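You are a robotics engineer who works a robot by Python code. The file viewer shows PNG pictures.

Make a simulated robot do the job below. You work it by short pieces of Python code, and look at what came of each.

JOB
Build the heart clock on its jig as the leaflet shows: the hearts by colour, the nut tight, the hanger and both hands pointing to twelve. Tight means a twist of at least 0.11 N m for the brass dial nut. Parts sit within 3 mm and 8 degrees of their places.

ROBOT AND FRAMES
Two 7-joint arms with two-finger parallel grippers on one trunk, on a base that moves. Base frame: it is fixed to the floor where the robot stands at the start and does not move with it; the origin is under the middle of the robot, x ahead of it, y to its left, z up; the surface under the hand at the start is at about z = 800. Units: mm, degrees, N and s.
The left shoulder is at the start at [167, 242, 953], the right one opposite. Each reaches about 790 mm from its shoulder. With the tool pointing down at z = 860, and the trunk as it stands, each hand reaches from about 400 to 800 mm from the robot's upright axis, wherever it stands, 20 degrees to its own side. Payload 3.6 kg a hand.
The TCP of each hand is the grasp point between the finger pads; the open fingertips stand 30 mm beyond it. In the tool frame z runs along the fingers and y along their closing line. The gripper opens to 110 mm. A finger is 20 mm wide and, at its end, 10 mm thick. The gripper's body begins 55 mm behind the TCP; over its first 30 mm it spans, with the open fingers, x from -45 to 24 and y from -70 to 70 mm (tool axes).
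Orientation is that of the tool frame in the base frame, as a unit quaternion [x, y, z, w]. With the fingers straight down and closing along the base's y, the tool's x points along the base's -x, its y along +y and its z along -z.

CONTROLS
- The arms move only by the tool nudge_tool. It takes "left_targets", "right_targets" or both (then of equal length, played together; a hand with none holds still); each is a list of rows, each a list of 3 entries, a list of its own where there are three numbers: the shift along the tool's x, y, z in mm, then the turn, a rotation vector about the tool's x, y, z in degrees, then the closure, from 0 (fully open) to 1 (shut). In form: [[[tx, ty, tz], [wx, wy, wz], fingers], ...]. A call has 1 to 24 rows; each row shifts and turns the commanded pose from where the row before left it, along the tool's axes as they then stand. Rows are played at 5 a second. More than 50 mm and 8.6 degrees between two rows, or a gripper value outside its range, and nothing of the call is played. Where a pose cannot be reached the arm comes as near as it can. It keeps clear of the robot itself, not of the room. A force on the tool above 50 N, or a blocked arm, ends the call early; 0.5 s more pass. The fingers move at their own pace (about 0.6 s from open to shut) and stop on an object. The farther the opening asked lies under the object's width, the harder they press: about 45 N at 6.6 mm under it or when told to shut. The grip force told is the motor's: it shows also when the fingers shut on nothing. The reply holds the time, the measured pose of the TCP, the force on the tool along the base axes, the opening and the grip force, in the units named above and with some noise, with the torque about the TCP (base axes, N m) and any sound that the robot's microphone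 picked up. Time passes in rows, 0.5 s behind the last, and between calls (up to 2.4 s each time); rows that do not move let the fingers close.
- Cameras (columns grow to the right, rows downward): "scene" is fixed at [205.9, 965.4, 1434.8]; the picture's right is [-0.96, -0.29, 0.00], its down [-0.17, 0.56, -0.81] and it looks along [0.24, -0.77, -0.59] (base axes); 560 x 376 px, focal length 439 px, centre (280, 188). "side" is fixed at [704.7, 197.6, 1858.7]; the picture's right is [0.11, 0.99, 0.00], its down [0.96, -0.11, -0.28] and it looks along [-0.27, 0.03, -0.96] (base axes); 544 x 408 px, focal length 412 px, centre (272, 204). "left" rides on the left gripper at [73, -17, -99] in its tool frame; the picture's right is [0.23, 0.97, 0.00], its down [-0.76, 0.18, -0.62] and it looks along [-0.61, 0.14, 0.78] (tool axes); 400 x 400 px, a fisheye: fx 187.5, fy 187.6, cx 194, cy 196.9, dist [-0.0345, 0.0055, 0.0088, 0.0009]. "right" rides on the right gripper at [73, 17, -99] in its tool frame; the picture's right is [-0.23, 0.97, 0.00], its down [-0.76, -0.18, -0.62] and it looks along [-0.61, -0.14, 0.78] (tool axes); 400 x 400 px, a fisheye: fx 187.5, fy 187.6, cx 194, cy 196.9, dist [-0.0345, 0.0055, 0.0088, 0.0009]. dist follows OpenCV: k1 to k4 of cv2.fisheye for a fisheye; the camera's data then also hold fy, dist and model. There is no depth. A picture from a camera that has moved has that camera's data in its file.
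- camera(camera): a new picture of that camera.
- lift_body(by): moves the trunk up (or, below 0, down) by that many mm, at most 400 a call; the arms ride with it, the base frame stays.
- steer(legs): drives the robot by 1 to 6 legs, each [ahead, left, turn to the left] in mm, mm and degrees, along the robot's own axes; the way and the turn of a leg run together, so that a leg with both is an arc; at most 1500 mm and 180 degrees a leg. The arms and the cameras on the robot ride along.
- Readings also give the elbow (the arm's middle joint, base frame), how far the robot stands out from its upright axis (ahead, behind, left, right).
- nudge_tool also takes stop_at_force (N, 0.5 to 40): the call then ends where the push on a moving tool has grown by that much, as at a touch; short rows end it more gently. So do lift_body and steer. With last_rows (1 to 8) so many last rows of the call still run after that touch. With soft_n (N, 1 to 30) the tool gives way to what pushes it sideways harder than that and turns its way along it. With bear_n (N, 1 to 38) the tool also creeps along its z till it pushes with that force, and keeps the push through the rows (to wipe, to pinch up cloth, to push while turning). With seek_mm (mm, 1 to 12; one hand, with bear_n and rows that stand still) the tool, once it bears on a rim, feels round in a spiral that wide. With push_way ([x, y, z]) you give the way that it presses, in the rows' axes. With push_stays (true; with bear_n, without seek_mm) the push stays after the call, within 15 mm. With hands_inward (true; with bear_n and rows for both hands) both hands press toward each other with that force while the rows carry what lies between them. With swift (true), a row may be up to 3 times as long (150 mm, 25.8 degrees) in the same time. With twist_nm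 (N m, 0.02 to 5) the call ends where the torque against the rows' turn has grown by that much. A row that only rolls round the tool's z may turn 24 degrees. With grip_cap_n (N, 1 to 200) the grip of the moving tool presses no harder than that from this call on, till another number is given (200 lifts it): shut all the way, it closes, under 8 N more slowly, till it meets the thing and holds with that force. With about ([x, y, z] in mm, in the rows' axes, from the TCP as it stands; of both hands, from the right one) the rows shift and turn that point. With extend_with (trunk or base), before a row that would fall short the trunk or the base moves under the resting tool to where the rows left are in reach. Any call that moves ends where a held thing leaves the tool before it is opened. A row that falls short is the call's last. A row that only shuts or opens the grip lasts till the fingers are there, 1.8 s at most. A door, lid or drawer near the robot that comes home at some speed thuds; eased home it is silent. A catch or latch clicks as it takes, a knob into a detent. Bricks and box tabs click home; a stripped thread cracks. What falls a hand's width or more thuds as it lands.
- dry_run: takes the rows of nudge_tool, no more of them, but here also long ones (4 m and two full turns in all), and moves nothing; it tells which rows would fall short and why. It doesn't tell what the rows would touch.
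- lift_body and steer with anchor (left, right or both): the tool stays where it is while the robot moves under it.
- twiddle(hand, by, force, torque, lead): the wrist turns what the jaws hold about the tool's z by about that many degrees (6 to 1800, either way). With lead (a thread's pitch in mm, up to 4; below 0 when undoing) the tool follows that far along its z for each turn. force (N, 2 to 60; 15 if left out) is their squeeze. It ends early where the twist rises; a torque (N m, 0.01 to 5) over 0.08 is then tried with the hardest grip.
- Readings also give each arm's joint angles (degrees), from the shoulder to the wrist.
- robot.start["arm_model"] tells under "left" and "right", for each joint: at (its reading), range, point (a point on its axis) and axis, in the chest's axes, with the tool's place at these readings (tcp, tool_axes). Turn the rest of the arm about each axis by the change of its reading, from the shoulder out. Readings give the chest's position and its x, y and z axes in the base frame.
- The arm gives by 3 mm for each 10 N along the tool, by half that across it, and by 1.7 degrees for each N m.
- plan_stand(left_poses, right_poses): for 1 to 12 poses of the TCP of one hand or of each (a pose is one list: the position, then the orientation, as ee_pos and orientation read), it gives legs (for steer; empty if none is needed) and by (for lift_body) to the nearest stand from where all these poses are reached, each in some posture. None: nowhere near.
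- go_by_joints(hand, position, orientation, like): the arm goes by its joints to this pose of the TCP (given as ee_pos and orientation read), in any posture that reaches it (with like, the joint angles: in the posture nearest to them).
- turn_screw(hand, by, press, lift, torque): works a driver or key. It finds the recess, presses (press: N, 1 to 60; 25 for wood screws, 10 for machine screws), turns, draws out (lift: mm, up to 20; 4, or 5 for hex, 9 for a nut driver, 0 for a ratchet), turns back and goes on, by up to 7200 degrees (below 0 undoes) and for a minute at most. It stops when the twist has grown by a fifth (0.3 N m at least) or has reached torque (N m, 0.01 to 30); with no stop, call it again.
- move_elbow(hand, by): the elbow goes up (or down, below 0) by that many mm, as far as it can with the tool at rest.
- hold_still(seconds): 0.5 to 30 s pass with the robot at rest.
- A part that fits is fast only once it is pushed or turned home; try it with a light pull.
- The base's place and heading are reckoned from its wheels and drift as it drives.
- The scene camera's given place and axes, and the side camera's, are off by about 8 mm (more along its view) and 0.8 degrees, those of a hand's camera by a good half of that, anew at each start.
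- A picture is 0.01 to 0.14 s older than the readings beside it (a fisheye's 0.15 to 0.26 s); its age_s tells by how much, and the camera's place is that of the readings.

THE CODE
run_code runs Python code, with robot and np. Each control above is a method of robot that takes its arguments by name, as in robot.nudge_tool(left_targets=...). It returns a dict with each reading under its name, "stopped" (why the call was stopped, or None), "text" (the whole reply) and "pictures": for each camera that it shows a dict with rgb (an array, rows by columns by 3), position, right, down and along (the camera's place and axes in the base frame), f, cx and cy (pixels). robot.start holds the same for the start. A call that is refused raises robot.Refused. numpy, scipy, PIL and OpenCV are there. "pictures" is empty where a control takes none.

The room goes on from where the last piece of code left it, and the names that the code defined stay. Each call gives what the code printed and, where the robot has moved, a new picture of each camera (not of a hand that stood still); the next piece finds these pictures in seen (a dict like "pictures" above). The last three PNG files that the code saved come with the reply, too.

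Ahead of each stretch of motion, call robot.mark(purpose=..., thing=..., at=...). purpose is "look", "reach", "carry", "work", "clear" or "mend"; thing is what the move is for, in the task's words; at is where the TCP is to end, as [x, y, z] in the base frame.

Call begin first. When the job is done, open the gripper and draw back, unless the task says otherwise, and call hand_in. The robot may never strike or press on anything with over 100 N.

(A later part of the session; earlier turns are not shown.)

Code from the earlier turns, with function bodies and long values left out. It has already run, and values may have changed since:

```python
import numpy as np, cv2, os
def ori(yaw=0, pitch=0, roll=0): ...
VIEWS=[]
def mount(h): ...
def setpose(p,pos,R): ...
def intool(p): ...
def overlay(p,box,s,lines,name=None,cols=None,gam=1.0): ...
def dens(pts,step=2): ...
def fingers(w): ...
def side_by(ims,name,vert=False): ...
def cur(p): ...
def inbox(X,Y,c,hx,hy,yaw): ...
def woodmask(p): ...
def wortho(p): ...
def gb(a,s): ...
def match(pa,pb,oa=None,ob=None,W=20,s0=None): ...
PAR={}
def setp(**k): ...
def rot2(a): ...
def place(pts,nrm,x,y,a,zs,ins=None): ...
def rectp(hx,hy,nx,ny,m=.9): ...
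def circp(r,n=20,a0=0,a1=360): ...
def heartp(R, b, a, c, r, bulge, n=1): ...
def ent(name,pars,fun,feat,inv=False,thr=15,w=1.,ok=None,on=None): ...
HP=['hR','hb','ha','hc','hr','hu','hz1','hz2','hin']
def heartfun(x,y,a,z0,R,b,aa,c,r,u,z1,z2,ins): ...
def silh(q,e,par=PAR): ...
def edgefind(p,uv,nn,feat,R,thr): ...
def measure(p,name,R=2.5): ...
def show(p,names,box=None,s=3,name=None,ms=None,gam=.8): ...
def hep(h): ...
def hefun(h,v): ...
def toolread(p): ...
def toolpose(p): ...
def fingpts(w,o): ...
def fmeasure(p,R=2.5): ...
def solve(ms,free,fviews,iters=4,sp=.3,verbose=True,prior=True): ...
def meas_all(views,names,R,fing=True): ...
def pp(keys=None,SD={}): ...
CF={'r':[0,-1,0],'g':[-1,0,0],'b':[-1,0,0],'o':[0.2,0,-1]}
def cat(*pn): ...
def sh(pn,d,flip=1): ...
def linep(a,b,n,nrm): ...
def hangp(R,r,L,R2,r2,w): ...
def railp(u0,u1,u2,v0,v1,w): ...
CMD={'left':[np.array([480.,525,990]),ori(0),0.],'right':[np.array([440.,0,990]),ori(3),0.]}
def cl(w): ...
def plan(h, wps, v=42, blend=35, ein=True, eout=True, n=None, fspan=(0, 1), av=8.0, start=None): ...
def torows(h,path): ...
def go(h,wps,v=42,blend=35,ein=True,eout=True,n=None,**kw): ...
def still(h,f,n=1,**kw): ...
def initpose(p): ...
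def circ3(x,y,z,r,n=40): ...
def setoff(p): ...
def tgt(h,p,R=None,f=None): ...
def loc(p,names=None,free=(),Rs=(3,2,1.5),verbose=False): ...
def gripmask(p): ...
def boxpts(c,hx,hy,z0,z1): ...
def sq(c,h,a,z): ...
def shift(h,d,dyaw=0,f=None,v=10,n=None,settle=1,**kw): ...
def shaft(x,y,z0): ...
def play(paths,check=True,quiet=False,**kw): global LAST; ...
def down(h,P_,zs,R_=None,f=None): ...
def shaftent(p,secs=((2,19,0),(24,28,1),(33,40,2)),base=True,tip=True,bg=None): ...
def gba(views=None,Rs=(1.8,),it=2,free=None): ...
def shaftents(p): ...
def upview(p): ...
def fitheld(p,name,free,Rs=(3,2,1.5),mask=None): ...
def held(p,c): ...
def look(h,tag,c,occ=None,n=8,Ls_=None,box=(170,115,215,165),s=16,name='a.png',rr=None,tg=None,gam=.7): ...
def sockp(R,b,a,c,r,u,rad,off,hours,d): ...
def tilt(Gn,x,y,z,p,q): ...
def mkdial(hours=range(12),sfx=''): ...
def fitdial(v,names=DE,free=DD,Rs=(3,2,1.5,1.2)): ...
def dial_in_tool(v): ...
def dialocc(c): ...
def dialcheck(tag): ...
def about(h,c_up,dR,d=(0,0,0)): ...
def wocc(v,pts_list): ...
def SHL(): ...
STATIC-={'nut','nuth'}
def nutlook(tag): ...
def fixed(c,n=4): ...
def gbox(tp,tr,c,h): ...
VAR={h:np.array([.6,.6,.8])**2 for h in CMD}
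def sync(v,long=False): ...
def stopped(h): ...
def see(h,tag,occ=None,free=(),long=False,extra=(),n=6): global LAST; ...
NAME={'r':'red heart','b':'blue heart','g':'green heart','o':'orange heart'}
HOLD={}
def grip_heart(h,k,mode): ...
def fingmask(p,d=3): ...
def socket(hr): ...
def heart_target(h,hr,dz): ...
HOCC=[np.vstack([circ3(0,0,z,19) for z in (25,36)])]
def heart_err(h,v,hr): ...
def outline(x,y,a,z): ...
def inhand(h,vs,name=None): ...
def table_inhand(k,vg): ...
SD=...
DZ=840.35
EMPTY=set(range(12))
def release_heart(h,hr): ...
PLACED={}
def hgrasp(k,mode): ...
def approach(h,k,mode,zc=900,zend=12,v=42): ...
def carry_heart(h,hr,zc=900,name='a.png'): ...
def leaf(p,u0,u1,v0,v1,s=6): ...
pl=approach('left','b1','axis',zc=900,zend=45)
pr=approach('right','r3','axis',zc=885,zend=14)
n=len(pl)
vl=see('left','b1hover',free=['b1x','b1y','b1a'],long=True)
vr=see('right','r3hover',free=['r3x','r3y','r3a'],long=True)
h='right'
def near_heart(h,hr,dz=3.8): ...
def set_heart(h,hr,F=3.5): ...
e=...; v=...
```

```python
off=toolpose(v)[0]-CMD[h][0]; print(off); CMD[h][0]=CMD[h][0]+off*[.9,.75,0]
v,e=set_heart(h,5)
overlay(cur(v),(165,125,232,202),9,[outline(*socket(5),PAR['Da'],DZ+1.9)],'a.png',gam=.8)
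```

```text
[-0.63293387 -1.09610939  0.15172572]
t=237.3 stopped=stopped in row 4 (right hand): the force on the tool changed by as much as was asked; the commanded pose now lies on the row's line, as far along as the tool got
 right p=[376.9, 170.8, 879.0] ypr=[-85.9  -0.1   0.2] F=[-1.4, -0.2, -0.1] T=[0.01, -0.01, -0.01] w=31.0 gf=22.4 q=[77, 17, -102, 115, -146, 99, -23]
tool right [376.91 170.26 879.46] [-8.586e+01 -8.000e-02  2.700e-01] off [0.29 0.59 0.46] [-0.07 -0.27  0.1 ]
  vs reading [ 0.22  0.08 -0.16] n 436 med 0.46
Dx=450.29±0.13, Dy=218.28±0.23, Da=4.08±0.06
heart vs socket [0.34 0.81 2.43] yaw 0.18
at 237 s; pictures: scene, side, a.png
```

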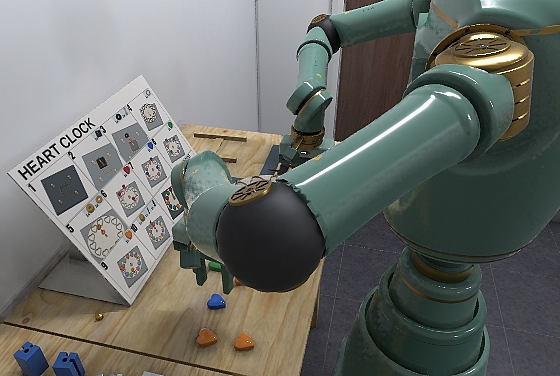

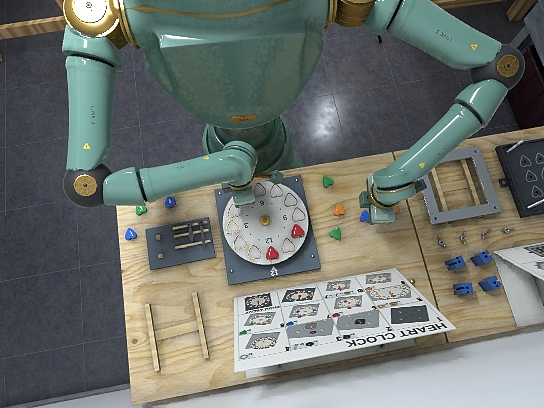

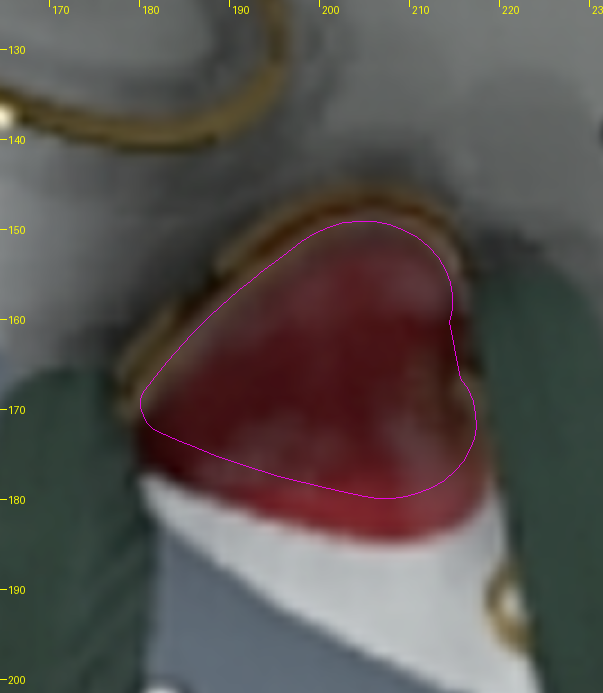

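```python
def reseat(h,hr,F=3.5):
    g,ya=heart_target(h,hr,0); z0=CMD[h][0][2]
    zs=[z0+.35,z0-.2]+list(np.arange(min(z0-1.2,g[2]+1.6),g[2]-2.6,-1.0))
    r=play({h:down(h,g,zs,ori(ya))},stop_at_force=F); stopped(h)
    v=see(h,HOLD[h]['k']+'in',occ=HOCC,free=['Dx','Dy','Da']); return v,heart_err(h,v,hr)
print(CMD[h][0],heart_target(h,5,0))
v,e=reseat(h,5)
overlay(cur(v),(165,125,232,202),9,[outline(*socket(5),PAR['Da'],DZ+1.9)],'a.png',gam=.8)
```

```text
[376.78860668 170.00887621 879.399783  ] (array([376.7396718 , 169.4123556 , 877.04129401]), np.float64(-86.03999017205912))
t=238.8 stopped=stopped in row 5 (right hand): the force on the tool changed by as much as was asked; the commanded pose now lies on the row's line, as far along as the tool got
 right p=[377.6, 169.7, 878.5] ypr=[-85.8   0.1  -0.1] F=[-0.3, 0.2, -0.2] T=[-0.01, 0.01, 0.01] w=31.0 gf=21.9 q=[76, 18, -102, 114, -145, 99, -24]
tool right [377.14 169.24 878.58] [-8.577e+01  1.000e-01 -8.000e-02] off [ 0.4  -0.17  0.08] [0.09 0.09 0.27]
  vs reading [ 0.42  0.16 -0.24] n 434 med 0.45
Dx=450.36±0.13, Dy=218.24±0.23, Da=4.21±0.06
heart vs socket [0.16 0.11 1.54] yaw 0.14
at 239 s; pictures: scene, side, a.png
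```

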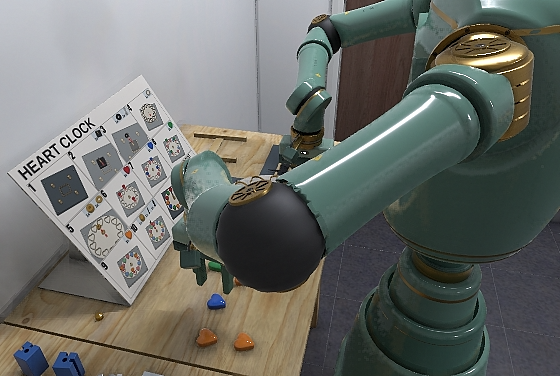

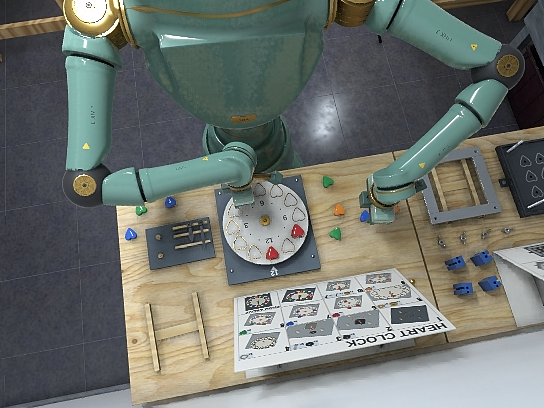

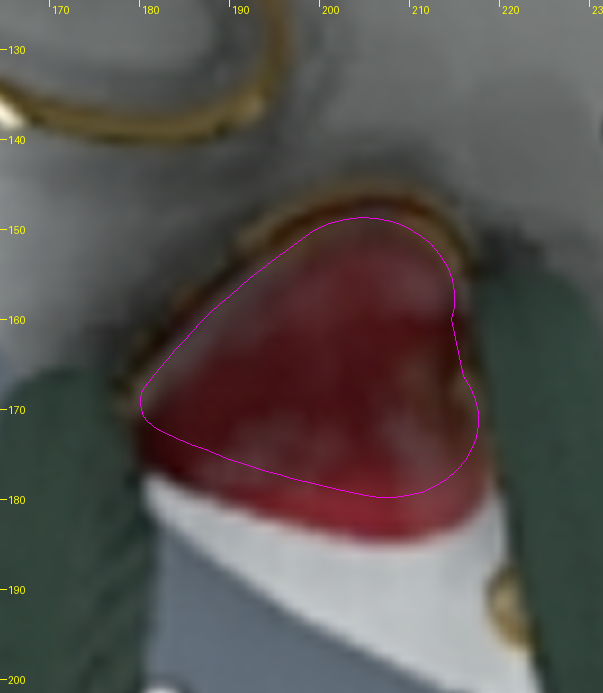

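```python
def ease_down(h,hr,dz):
    g,ya=heart_target(h,hr,0); z0=CMD[h][0][2]
    r=play({h:down(h,g,[z0-dz*.6,z0-dz],ori(ya))},check=False)
    v=see(h,HOLD[h]['k']+'in',occ=HOCC,free=['Dx','Dy','Da']); return v,heart_err(h,v,hr)
v,e=ease_down(h,5,1.5)
overlay(cur(v),(165,125,232,202),9,[outline(*socket(5),PAR['Da'],DZ+1.9)],'a.png',gam=.8)
```

```text
t=239.7 stopped=None
 right p=[376.2, 170.0, 877.3] ypr=[-85.8   0.1  -0.1] F=[-0.8, 0.0, 0.6] T=[0.0, -0.02, -0.01] w=31.0 gf=22.3 q=[76, 18, -102, 114, -145, 99, -24]
tool right [376.59 169.65 878.27] [-8.58e+01  3.00e-02 -9.00e-02] off [-0.33  0.45  1.19] [0.02 0.09 0.11]
  vs reading [ 0.34 -0.22  0.05] n 433 med 0.48
Dx=450.31±0.13, Dy=218.64±0.23, Da=4.17±0.06
heart vs socket [-0.31  0.01  1.22] yaw 0.15
at 240 s; pictures: scene, side, a.png
```

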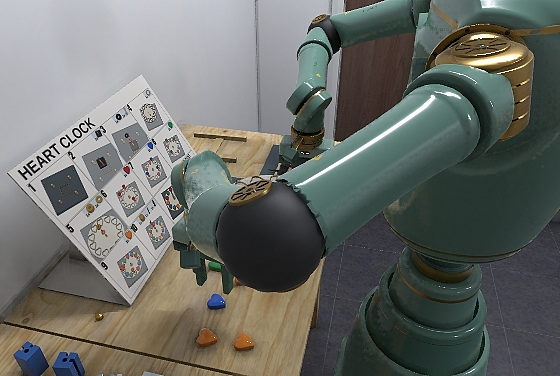

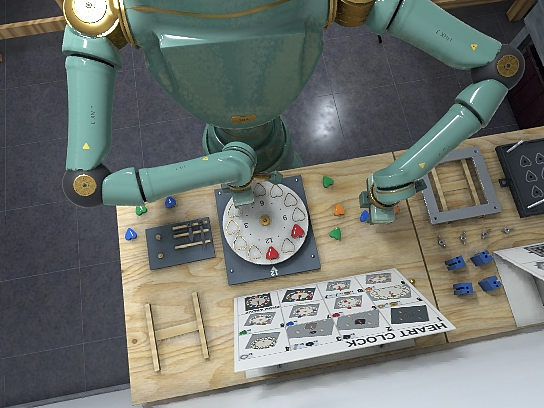

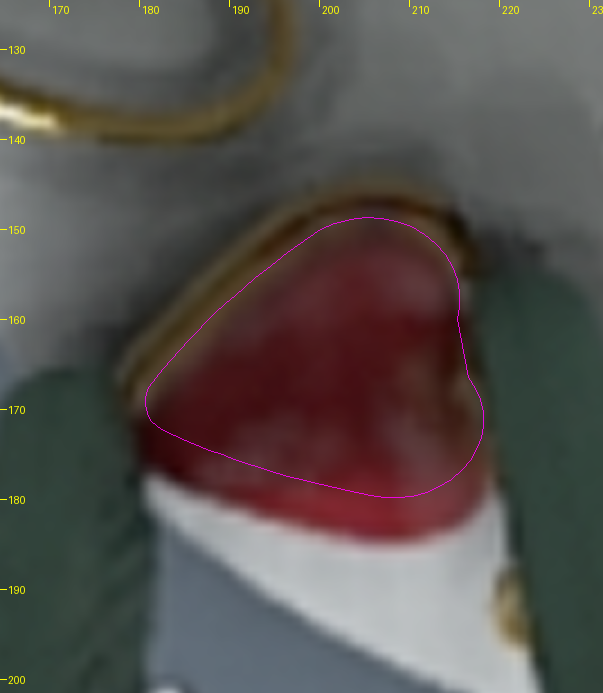

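```python
release_heart('right',5)
v=see('right','r3rel',occ=HOCC)
ms=[measure(v,'p5',3)]
for R in (3,2,1.5):
    ms=[measure(v,'p5',R)]; SD=solve(ms,['p5x','p5y','p5a','p5z'],[],3,verbose=False)
pp(['p5x','p5y','p5a','p5z'],SD); print(socket(5),DZ)
side_by([show(v,['p5'],(165,125,232,202),9,ms=ms),overlay(cur(v),(165,125,232,202),9,[outline(*socket(5),PAR['Da'],DZ+1.9)],gam=.8)],'a.png')
```

```text
tool right [376.94 169.59 877.82] [-8.577e+01  3.000e-02 -2.000e-01] off [ 0.16  0.21 -0.32] [0.01 0.18 0.1 ]
  vs reading [-0.76  0.53 -1.16] n 427 med 0.45
Traceback (most recent call last):
  File "code100", line 5, in <module>
    ms=[measure(v,'p5',R)]; SD=solve(ms,['p5x','p5y','p5a','p5z'],[],3,verbose=False)
                               ~~~~~^^^^^^^^^^^^^^^^^^^^^^^^^^^^^^^^^^^^^^^^^^^^^^^^^
  File "code20", line 29, in solve
    p=m['v']
      ~^^^^^
TypeError: 'NoneType' object is not subscriptable
at 241 s; pictures: scene, right, side
```

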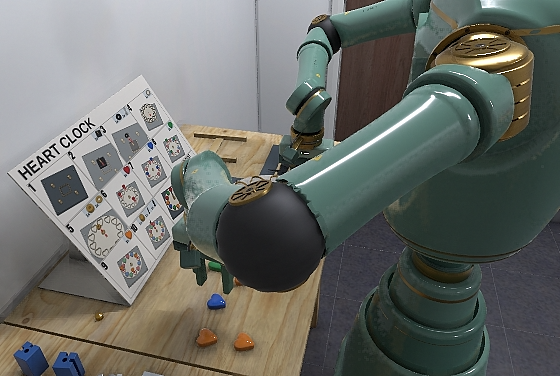

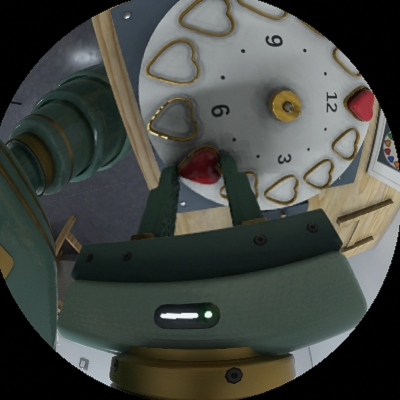

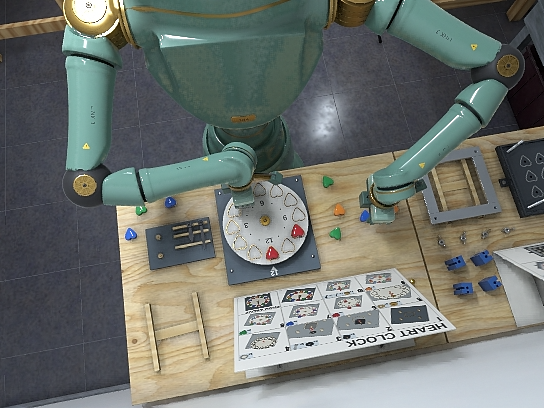

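```python
def settled(v,hr,name='a.png',prev=None):
    n='p%d'%(hr%12); q=dict(v); q['occ']=[]; q['gm']=fingmask(v)
    for R in (3,2,1.5):
        ms=[measure(q,n,R)]; SD=solve(ms,[n+'x',n+'y',n+'a',n+'z'],[],3,verbose=False)
    print('placed vs socket',np.r_[np.array([PAR[n+'x'],PAR[n+'y']])-socket(hr),PAR[n+'z']-DZ,PAR[n+'a']-PAR['Da']].round(2),'n',len(ms[0]['uv']))
    ims=[show(q,[n],(165,125,232,202),9,ms=ms)]
    if prev is not None: ims=[overlay(cur(prev),(165,125,232,202),9,[outline(*socket(hr),PAR['Da'],DZ+1.9)],gam=.8),overlay(cur(v),(165,125,232,202),9,[outline(*socket(hr),PAR['Da'],DZ+1.9)],gam=.8)]+ims
    if name: side_by(ims,name)
settled(v,5,prev=VIEWS[-2])
```

```text
placed vs socket [0.61 0.19 0.03 0.78] n 16
at 241 s; pictures: a.png
```

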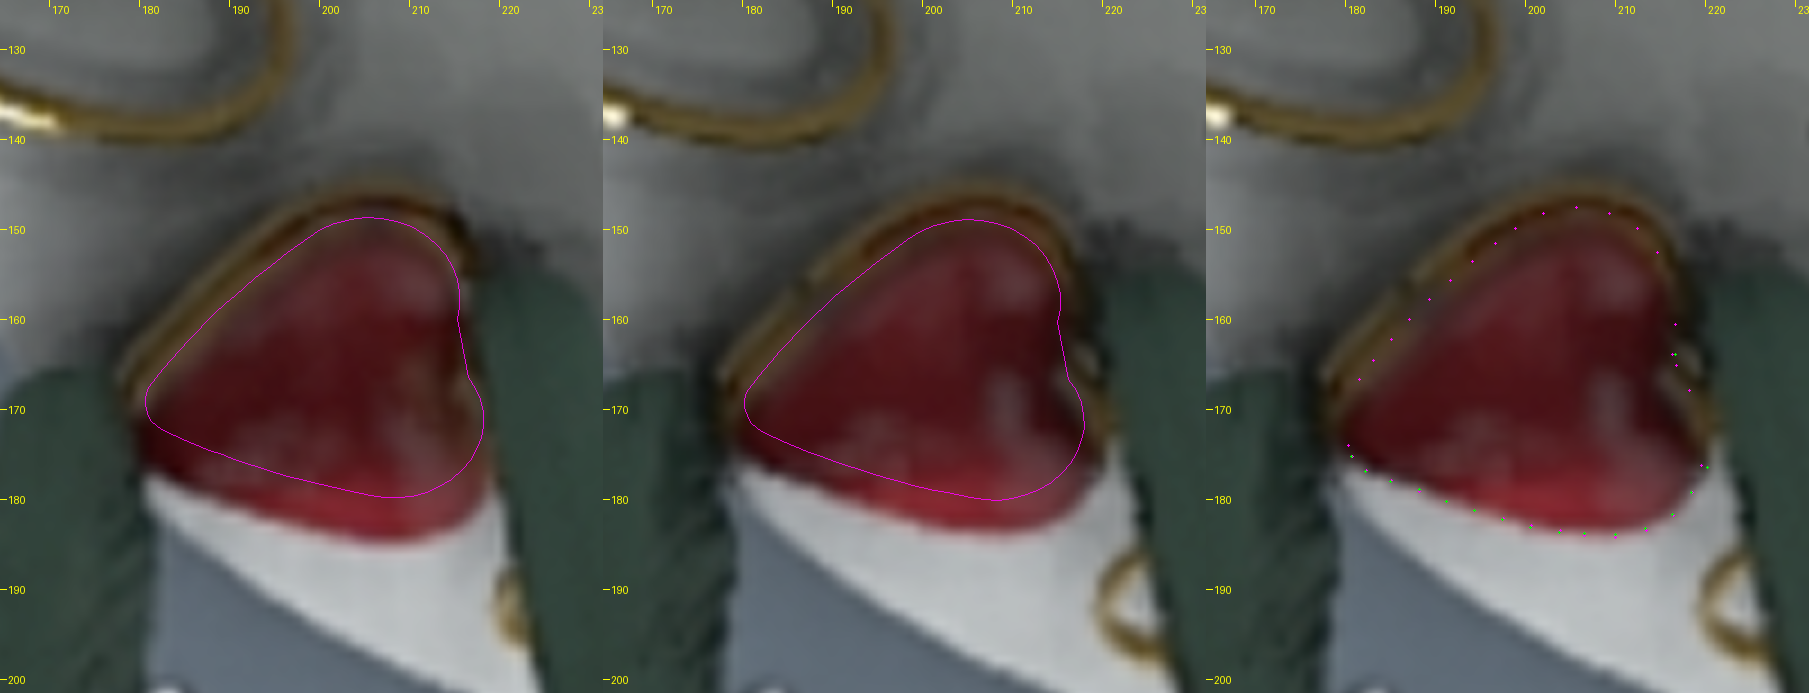

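```python
def swap(h_next,k_next,mode_next,h_idle,k_idle,mode_idle,zend_idle=40,zc=900):
    g,ya=hgrasp(k_next,mode_next)
    robot.mark(purpose='reach',thing=NAME[k_next[0]],at=list(g))
    pi=approach(h_idle,k_idle,mode_idle,zc=zc,zend=zend_idle)
    pn=plan(h_next,[(g+[0,0,12],ori(ya),cl(41))],v=14,n=None)
    pn=[tuple(CMD[h_next])]*max(0,len(pi)-len(pn))+pn
    r=play({h_next:pn,h_idle:pi}); assert not r['stopped']
    out=[]
    for hh,kk in ((h_idle,k_idle),(h_next,k_next)):
        vv=see(hh,kk+'hover',free=[kk+'x',kk+'y',kk+'a'],long=(hh==h_idle)); out.append(vv)
    return out
swap('left','b1','axis','right','b2','axis')
h='left'
v=grip_heart(h,'b1','axis')
v=carry_heart(h,8,zc=897)
```

```text
t=242.8 stopped=None
 left p=[459.5, 486.1, 845.0] ypr=[-95.8  -0.1  -0.2] F=[-0.6, 0.0, -0.3] T=[-0.01, 0.02, 0.01] w=41.1 gf=0.1 q=[79, 58, -105, 109, 92, -77, -18]
 right p=[352.2, -27.6, 877.8] ypr=[-77.2   0.1   0.2] F=[-0.2, 0.9, 0.3] T=[0.0, -0.01, -0.01] w=41.1 gf=0.0 q=[81, 57, -111, 135, -147, 87, -44]
tool right [353.16 -27.18 878.4 ] [-7.722e+01  5.000e-02  2.200e-01] off [-0.12  2.29  3.77] [ 0.1  -0.2  -0.15]
  vs reading [0.66 0.27 0.66] n 244 med 0.73
b2x=356.63±0.30, b2y=-30.12±0.26, b2a=12.65±1.73
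tool left [460.21 486.77 845.53] [-9.58e+01 -9.00e-02 -2.50e-01] off [ 0.86  0.53 -1.09] [-0.06  0.25 -0.38]
  vs reading [-0.07  0.29  0.42] n 84 med 0.82
b1x=461.38±0.29, b1y=485.82±0.26, b1a=-4.26±1.49
t=244.6 stopped=None
 left p=[459.7, 485.2, 835.4] ypr=[-94.2   0.1  -0.2] F=[-0.4, -0.1, 0.5] T=[0.04, -0.04, 0.0] w=30.8 gf=21.9 q=[77, 57, -105, 108, 91, -76, -16]
tool left [459.61 485.52 835.84] [-94.19  -0.    -0.32] off [ 0.35 -0.46  1.21] [0.02 0.32 0.07]
  vs reading [0.   0.22 0.28] n 32 med 0.81
from table pose [ -0.43   1.95 -36.4 ] 89.9
Kx=-0.28±0.14, Ky=2.54±0.20, Ka=90.06±0.63
t=246.8 stopped=None
 left p=[396.9, 289.5, 883.2] ypr=[-85.8   0.1  -0.1] F=[-0.2, -0.7, 0.7] T=[-0.02, 0.01, 0.01] w=30.8 gf=22.0 q=[84, 30, -108, 120, 94, -90, 35]
tool left [398.14 289.59 884.67] [-85.79   0.09  -0.  ] off [-1.18  0.32  0.91] [0.09 0.01 0.1 ]
  vs reading [ 0.23 -0.08  1.06] n 229 med 0.54
Dx=449.98±0.28, Dy=219.08±0.24, Da=4.12±0.16
Kx=-0.03±0.10, Ky=2.85±0.15, Ka=90.15±0.55
heart vs socket [-0.59 -0.33  7.91] yaw 0.24
at 247 s; pictures: scene, right, left, side, a.png
```

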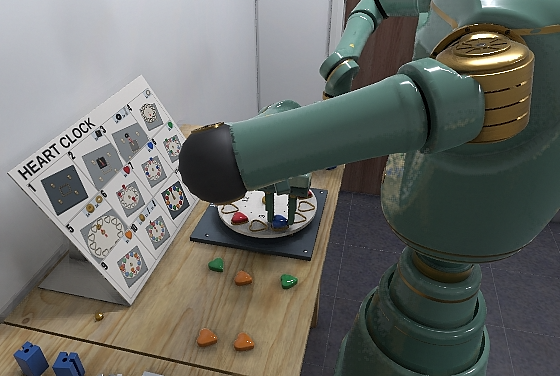

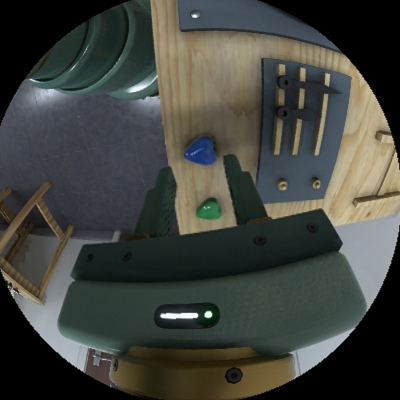

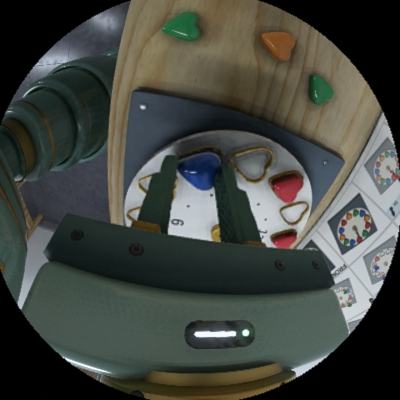

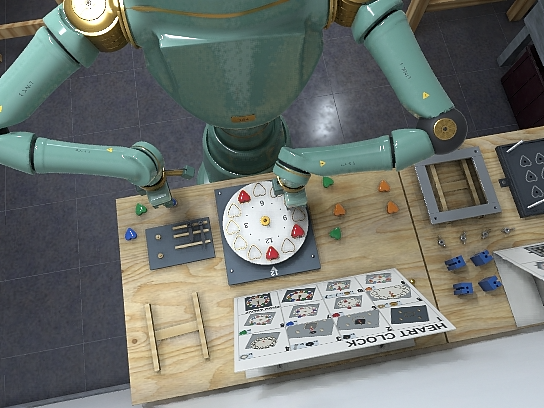

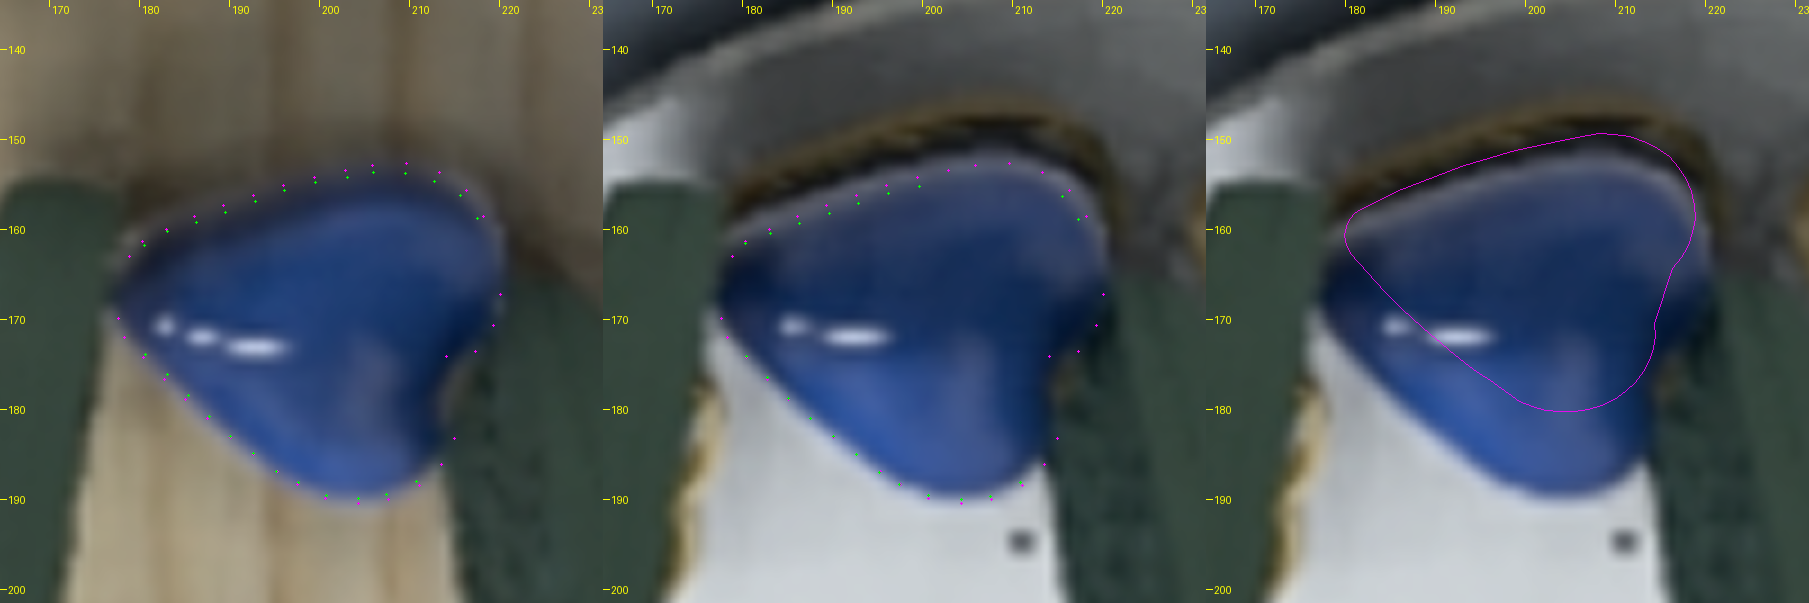

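```python
PAR['Ky']=2.5
def put(h,hr,tries=2):
    v,e=set_heart(h,hr)
    while e[0][2]>1.75 and tries>0:
        tries-=1; v,e=reseat(h,hr)
    if e[0][2]>1.75:
        overlay(cur(v),(165,125,232,202),9,[outline(*socket(hr),PAR['Da'],DZ+1.9)],'a.png',gam=.8); return False
    release_heart(h,hr); v2=see(h,HOLD[h]['k']+'rel',occ=HOCC); settled(v2,hr,prev=v); return True
ok=put(h,8,1); print(ok)
```

```text
t=248.1 stopped=stopped in row 4 (left hand): the force on the tool changed by as much as was asked; the commanded pose now lies on the row's line, as far along as the tool got
 left p=[397.7, 291.1, 880.0] ypr=[-85.8   0.1  -0.1] F=[-0.1, 0.6, 1.4] T=[0.01, 0.01, 0.03] w=30.8 gf=21.7 q=[83, 30, -108, 119, 94, -89, 35]
tool left [398.73 291.27 880.24] [-8.574e+01  3.000e-02  1.000e-02] off [-0.33  1.26  0.24] [ 0.03 -0.    0.29]
  vs reading [ 0.21 -1.19  0.07] n 220 med 0.42
Dx=450.26±0.26, Dy=219.49±0.25, Da=4.08±0.19
heart vs socket [-0.67  0.85  3.48] yaw 0.33
t=249.8 stopped=stopped in row 6 (left hand): the force on the tool changed by as much as was asked; the commanded pose now lies on the row's line, as far along as the tool got
 left p=[399.1, 289.4, 879.2] ypr=[-86.2   0.1   0.1] F=[-0.6, -1.1, -0.5] T=[-0.04, 0.02, 0.01] w=30.8 gf=21.6 q=[83, 30, -108, 119, 93, -89, 34]
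tool left [399.58 290.42 879.19] [-8.625e+01  5.000e-02  1.000e-02] off [ 0.18 -0.04 -0.01] [ 0.05 -0.01 -0.18]
  vs reading [-0.1   0.07 -0.1 ] n 225 med 0.43
Dx=450.18±0.26, Dy=219.31±0.24, Da=4.18±0.18
heart vs socket [0.4  0.25 2.43] yaw -0.28
False
at 250 s; pictures: scene, left, side, a.png
```

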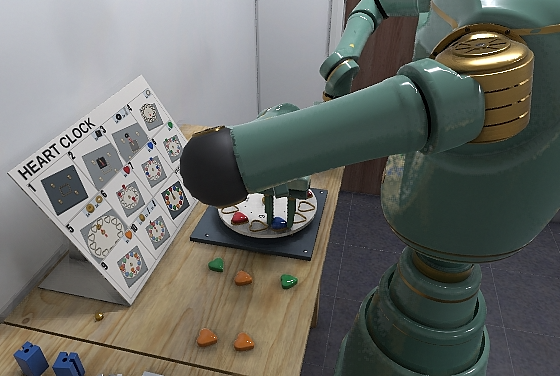

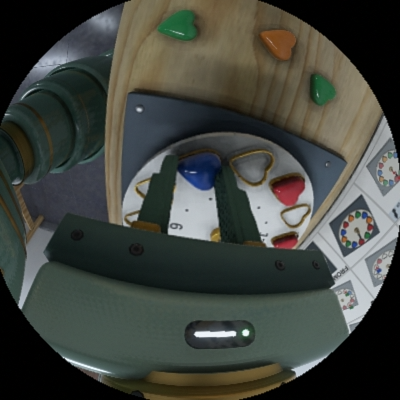

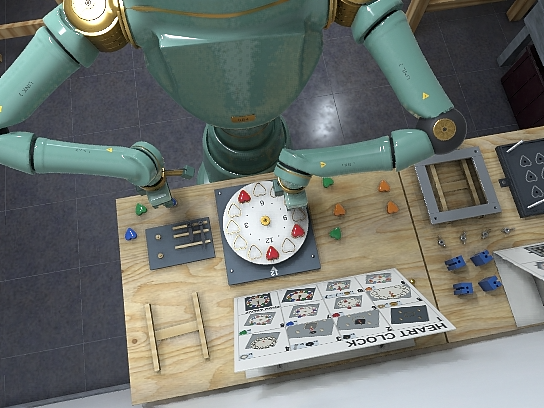

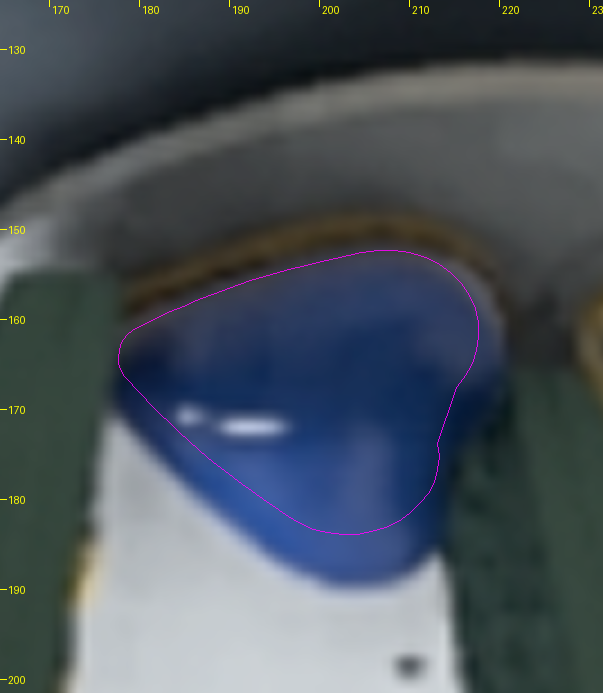

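```python
def wiggle(h,hr,F=5.5,z_start=None,rad=.6,ph0=None,step=.38):
    g,ya=heart_target(h,hr,0); p0=CMD[h][0]; z0=p0[2]; rows=[]
    z=z0-.1
    if z0>g[2]+4.5:
        rows=[(np.r_[g[:2],(z0+g[2]+3.9)/2],ori(ya),1.),(np.r_[g[:2],g[2]+3.9],ori(ya),1.)]; z=g[2]+3.2
    if ph0 is None: ph0=0.
    i=0
    while z>g[2]-2.2 and len(rows)<24:
        dz=z-g[2]; rr=rad*np.clip((dz+.3)/1.3,0,1); a=ph0+i*np.pi/2
        rows.append((np.r_[g[:2]+rr*np.array([np.cos(a),np.sin(a)]),z],ori(ya),1.)); z-=step if dz>0.4 else .8; i+=1
    r=play({h:rows},stop_at_force=F)
    stopped(h)
    v=see(h,HOLD[h]['k']+'in',occ=HOCC,free=['Dx','Dy','Da']); return v,heart_err(h,v,hr)
v,e=wiggle(h,8,ph0=np.arctan2(-.25,-.4))
overlay(cur(v),(165,125,232,202),9,[outline(*socket(8),PAR['Da'],DZ+1.9)],'a.png',gam=.8)
```

```text
t=251.7 stopped=None
 left p=[397.9, 290.7, 876.7] ypr=[-86.1   0.1   0.1] F=[2.9, -1.5, 4.5] T=[-0.03, -0.06, 0.0] w=30.8 gf=21.9 q=[82, 30, -108, 119, 93, -89, 34]
tool left [399.08 289.44 876.32] [-8.618e+01 -1.000e-02  2.000e-02] off [-0.11 -0.75  1.11] [-0.01 -0.02 -0.21]
  vs reading [ 0.12 -0.34 -0.36] n 222 med 0.41
Dx=450.26±0.26, Dy=219.41±0.24, Da=4.26±0.18
heart vs socket [-0.09 -0.8  -0.44] yaw -0.29
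at 252 s; pictures: scene, side, a.png
```

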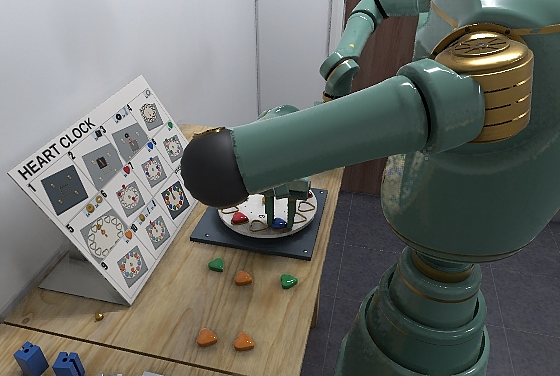

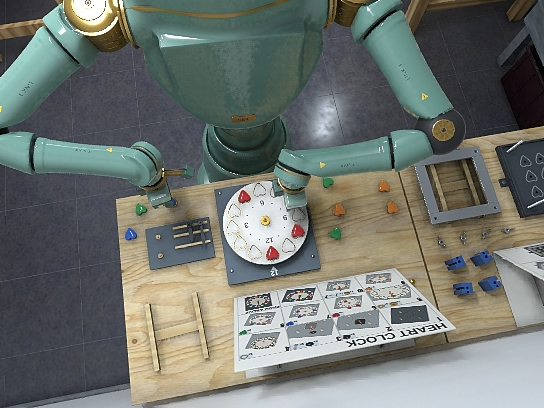

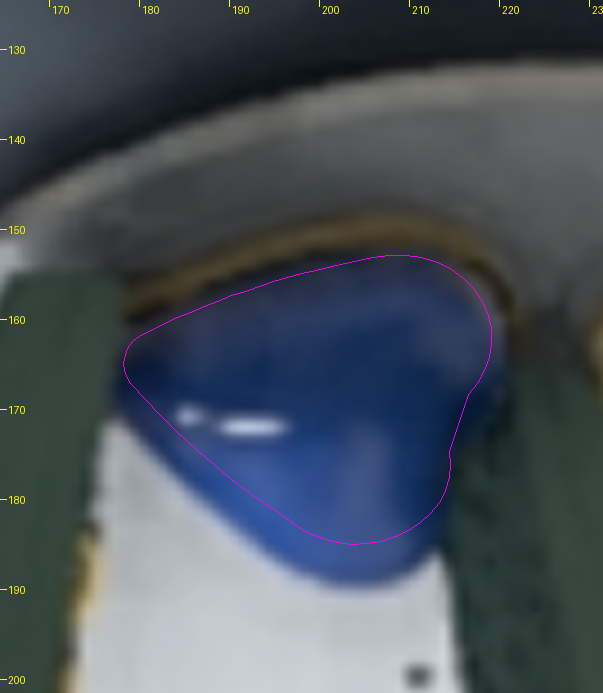

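```python
release_heart(h,8); v2=see(h,'b1rel',occ=HOCC); settled(v2,8,name='b.png',prev=v)
swap('right','b2','axis','left','g1','axis')
h='right'
v=grip_heart(h,'b2','axis')
v=carry_heart(h,4,zc=897)
```

```text
tool left [399.37 289.04 875.81] [-86.23   0.13  -0.1 ] off [ 0.25 -0.68 -0.86] [ 0.13  0.12 -0.2 ]
  vs reading [-0.6  -0.69  0.15] n 215 med 0.47
placed vs socket [-1.23  0.54  1.81  0.59] n 28
t=255.7 stopped=None
 right p=[353.3, -28.5, 850.1] ypr=[-77.2   0.1   0.1] F=[0.1, 0.0, 0.0] T=[0.01, 0.02, 0.03] w=41.1 gf=0.0 q=[77, 56, -112, 131, -149, 83, -43]
 left p=[492.6, 402.3, 872.6] ypr=[-123.7    0.2   -0. ] F=[-0.3, -0.5, -0.3] T=[0.04, 0.02, 0.03] w=40.7 gf=0.0 q=[81, 44, -101, 105, 98, -86, -35]
tool left [494.21 401.9  873.18] [-1.2362e+02  6.0000e-02  1.0000e-01] off [-0.95  0.3  -1.44] [-0.01 -0.12  0.05]
  vs reading [ 0.78 -0.62 -0.04] n 131 med 0.66
g1x=496.62±0.25, g1y=399.65±0.27, g1a=-33.71±1.42
tool right [353.95 -28.83 850.22] [-7.715e+01  5.000e-02  1.300e-01] off [-0.59  1.75  3.59] [ 0.08 -0.12  0.2 ]
  vs reading [0.65 0.55 0.91] n 199 med 0.73
b2x=356.88±0.28, b2y=-30.24±0.25, b2a=13.86±1.57
t=257.7 stopped=None
 right p=[353.8, -29.6, 836.1] ypr=[-76.4   0.2   0. ] F=[0.5, 0.8, 0.4] T=[-0.04, -0.02, -0.03] w=31.0 gf=22.2 q=[75, 55, -113, 129, -150, 81, -43]
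tool right [354.55 -29.42 837.03] [-7.631e+01  1.400e-01 -4.000e-02] off [-0.27  1.32  2.4 ] [ 0.13  0.08 -0.16]
  vs reading [ 0.69 -0.    0.96] n 136 med 0.64
from table pose [  1.43   2.11 -37.6 ] 90.2
Kx=1.62±0.15, Ky=2.71±0.21, Ka=90.06±0.63
t=260.1 stopped=None
 right p=[409.2, 143.9, 885.2] ypr=[-86.1  -0.2   0.3] F=[0.8, -0.3, 0.0] T=[-0.04, 0.01, -0.01] w=31.0 gf=22.7 q=[79, 22, -101, 113, -142, 97, -29]
tool right [409.2  143.01 886.32] [-86.   -0.2   0.3] off [-0.71 -0.38  1.37] [-0.18 -0.32 -0.19]
  vs reading [ 0.19 -0.28  0.69] n 385 med 0.58
Dx=449.88±0.15, Dy=219.37±0.21, Da=4.71±0.06
Kx=1.77±0.11, Ky=3.06±0.16, Ka=89.92±0.56
heart vs socket [-0.38 -0.3   8.39] yaw -0.79
at 260 s; pictures: scene, right, left, side, b.png, a.png
```

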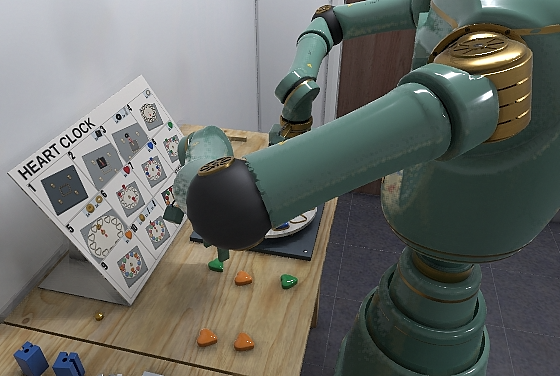

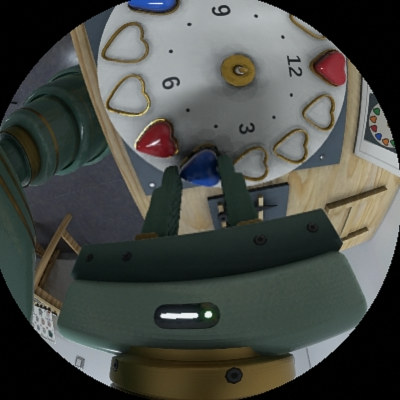

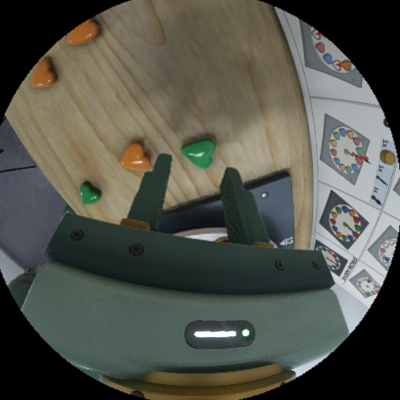

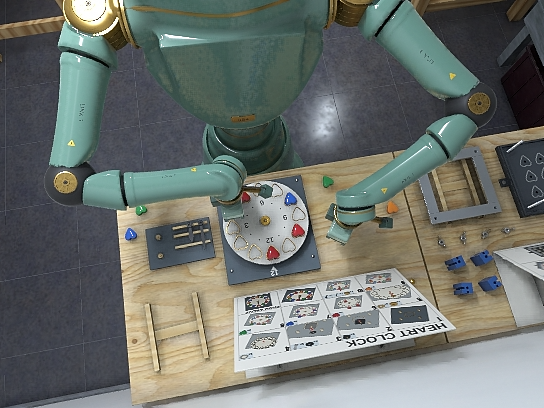

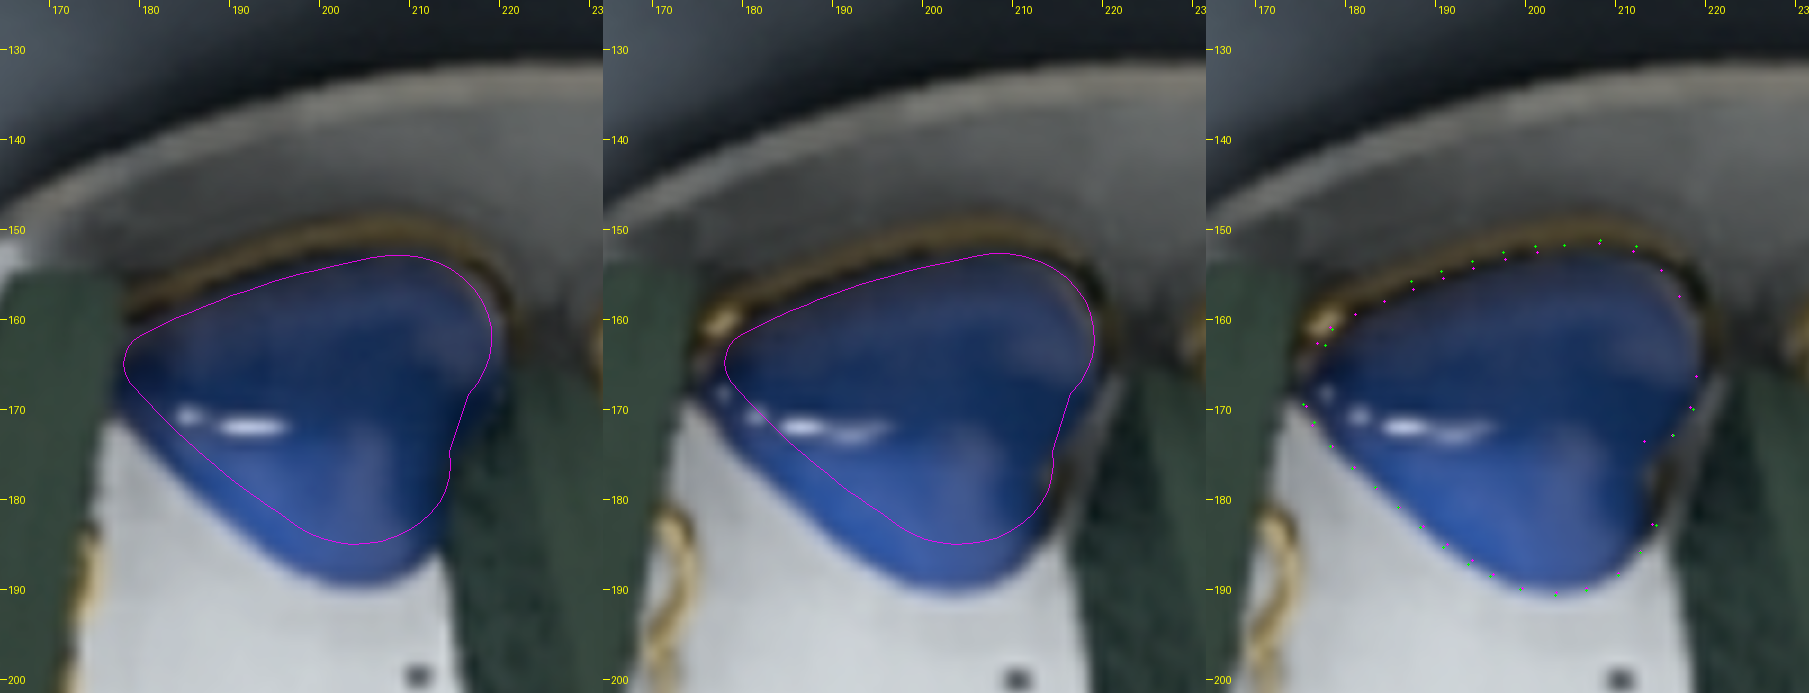

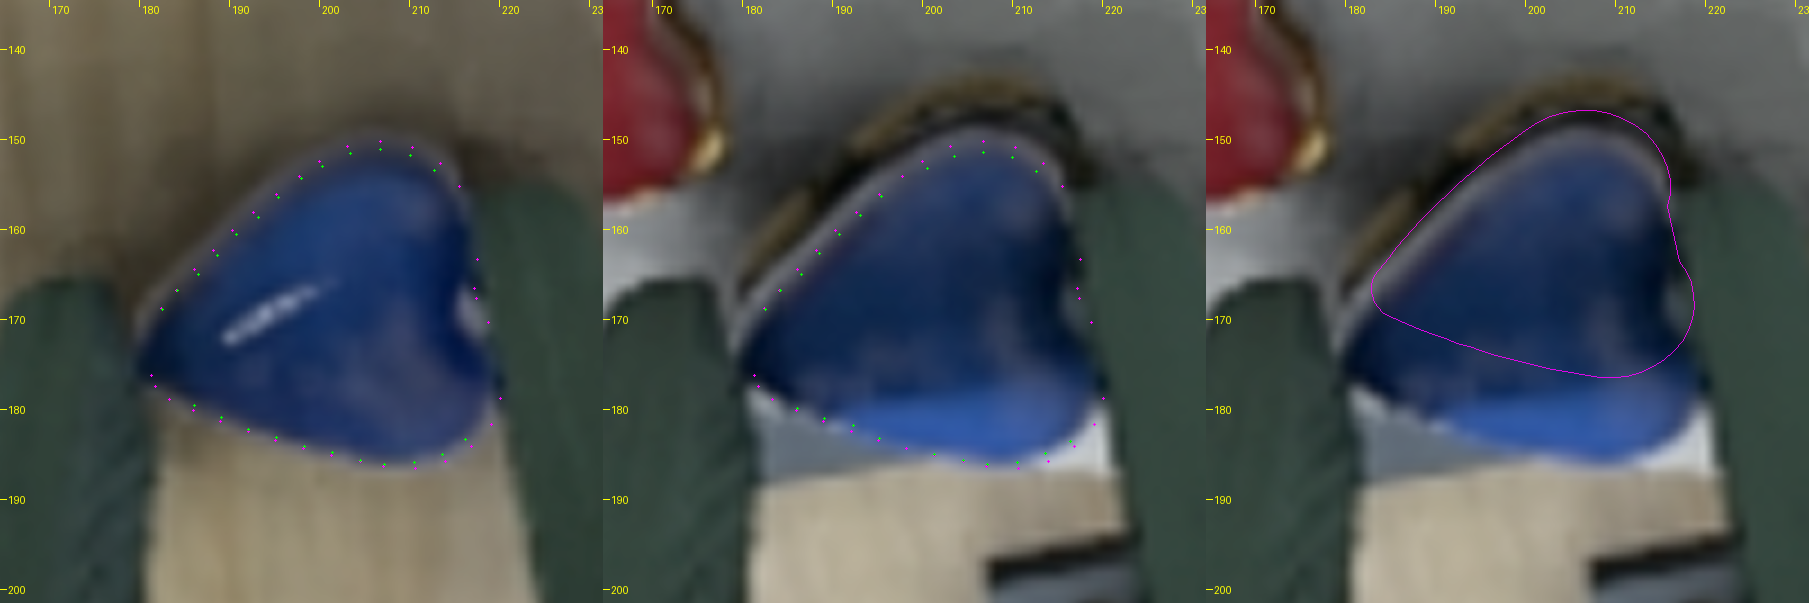

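```python
PAR['Ky']=2.2; PAR['Kx']=1.35
e=heart_err(h,v,4)
v,e=set_heart(h,4)
overlay(cur(v),(165,125,232,202),9,[outline(*socket(4),PAR['Da'],DZ+1.9)],'a.png',gam=.8)
```

```text
heart vs socket [-1.26  0.06  8.39] yaw -0.79
t=262.0 stopped=stopped in row 7 (right hand): the force on the tool changed by as much as was asked; the commanded pose now lies on the row's line, as far along as the tool got
 right p=[410.2, 143.1, 879.4] ypr=[-85.5  -0.2   0.3] F=[0.8, -0.4, 0.9] T=[-0.02, -0.02, -0.01] w=31.0 gf=22.0 q=[78, 22, -102, 112, -142, 96, -29]
tool right [410.44 142.73 879.74] [-85.44  -0.2    0.27] off [-0.21 -0.08  0.34] [-0.18 -0.29 -0.23]
  vs reading [ 0.4   0.25 -0.21] n 372 med 0.61
Dx=449.79±0.15, Dy=219.15±0.21, Da=4.73±0.06
heart vs socket [0.04 0.02 1.81] yaw -0.25
at 262 s; pictures: scene, right, side, a.png
```

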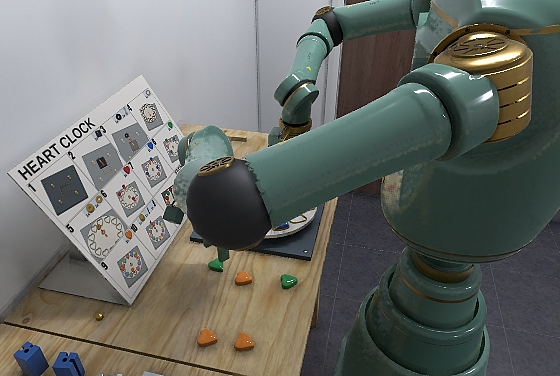

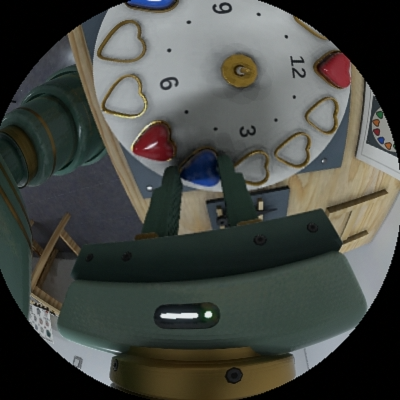

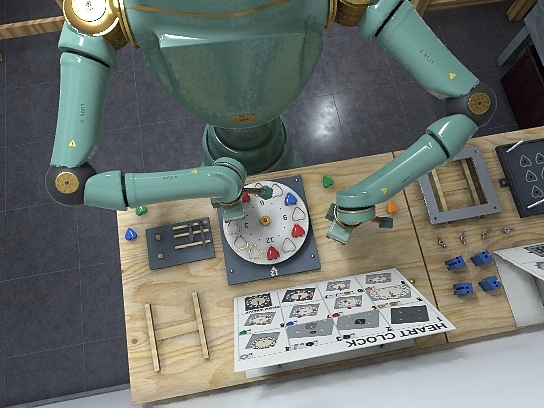

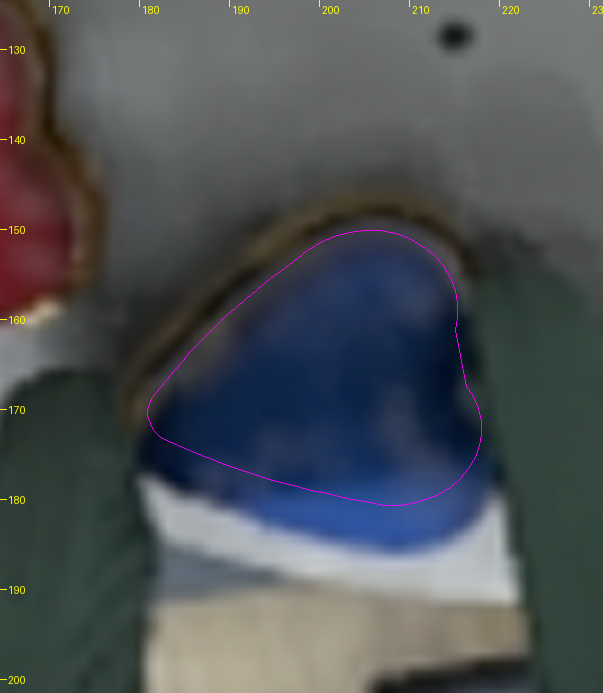

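```python
def release_heart(h,hr,drop=0.):
    k=HOLD[h]['k']; p0,R_,_=CMD[h]; robot.mark(purpose='clear',thing=NAME[k[0]],at=[p0[0],p0[1],900])
    w=HOLD[h]['w']; drop=float(np.clip(drop,0,1.3)); p1=p0-[0,0,drop]
    rows=([(p1,R_,1.)] if drop>.3 else [])+[(p1,R_,cl(w+.7)),(p1+[0,0,.3],R_,cl(w+4.7))]
    r=play({h:rows},check=False,quiet=True)
    c=socket(hr); n='p%d'%(hr%12); setp(**{n+'x':(c[0],1.5),n+'y':(c[1],1.5),n+'a':(PAR['Da'],4),n+'z':(DZ,1.5)})
    ent(n,[n+'x',n+'y',n+'a',n+'z']+HP,heartfun,CF[k[0]],thr=25,w=.6); EMPTY.discard(hr%12); mkdial(sorted(EMPTY) or [0]); PLACED[hr%12]=k
    if not EMPTY: STATIC.difference_update({'Dso','Dsi'})
release_heart(h,4,e[0][2]-.4); v2=see(h,'b2rel',occ=HOCC); settled(v2,4,prev=v)
```

```text
tool right [410.24 142.82 878.61] [-85.07   0.28   0.12] off [-0.29  0.05 -0.09] [ 0.33 -0.03  0.21]
  vs reading [ 1.3  -0.25 -0.5 ] n 362 med 0.57
placed vs socket [0.29 0.53 0.47 1.32] n 20
at 263 s; pictures: scene, right, side, a.png
```

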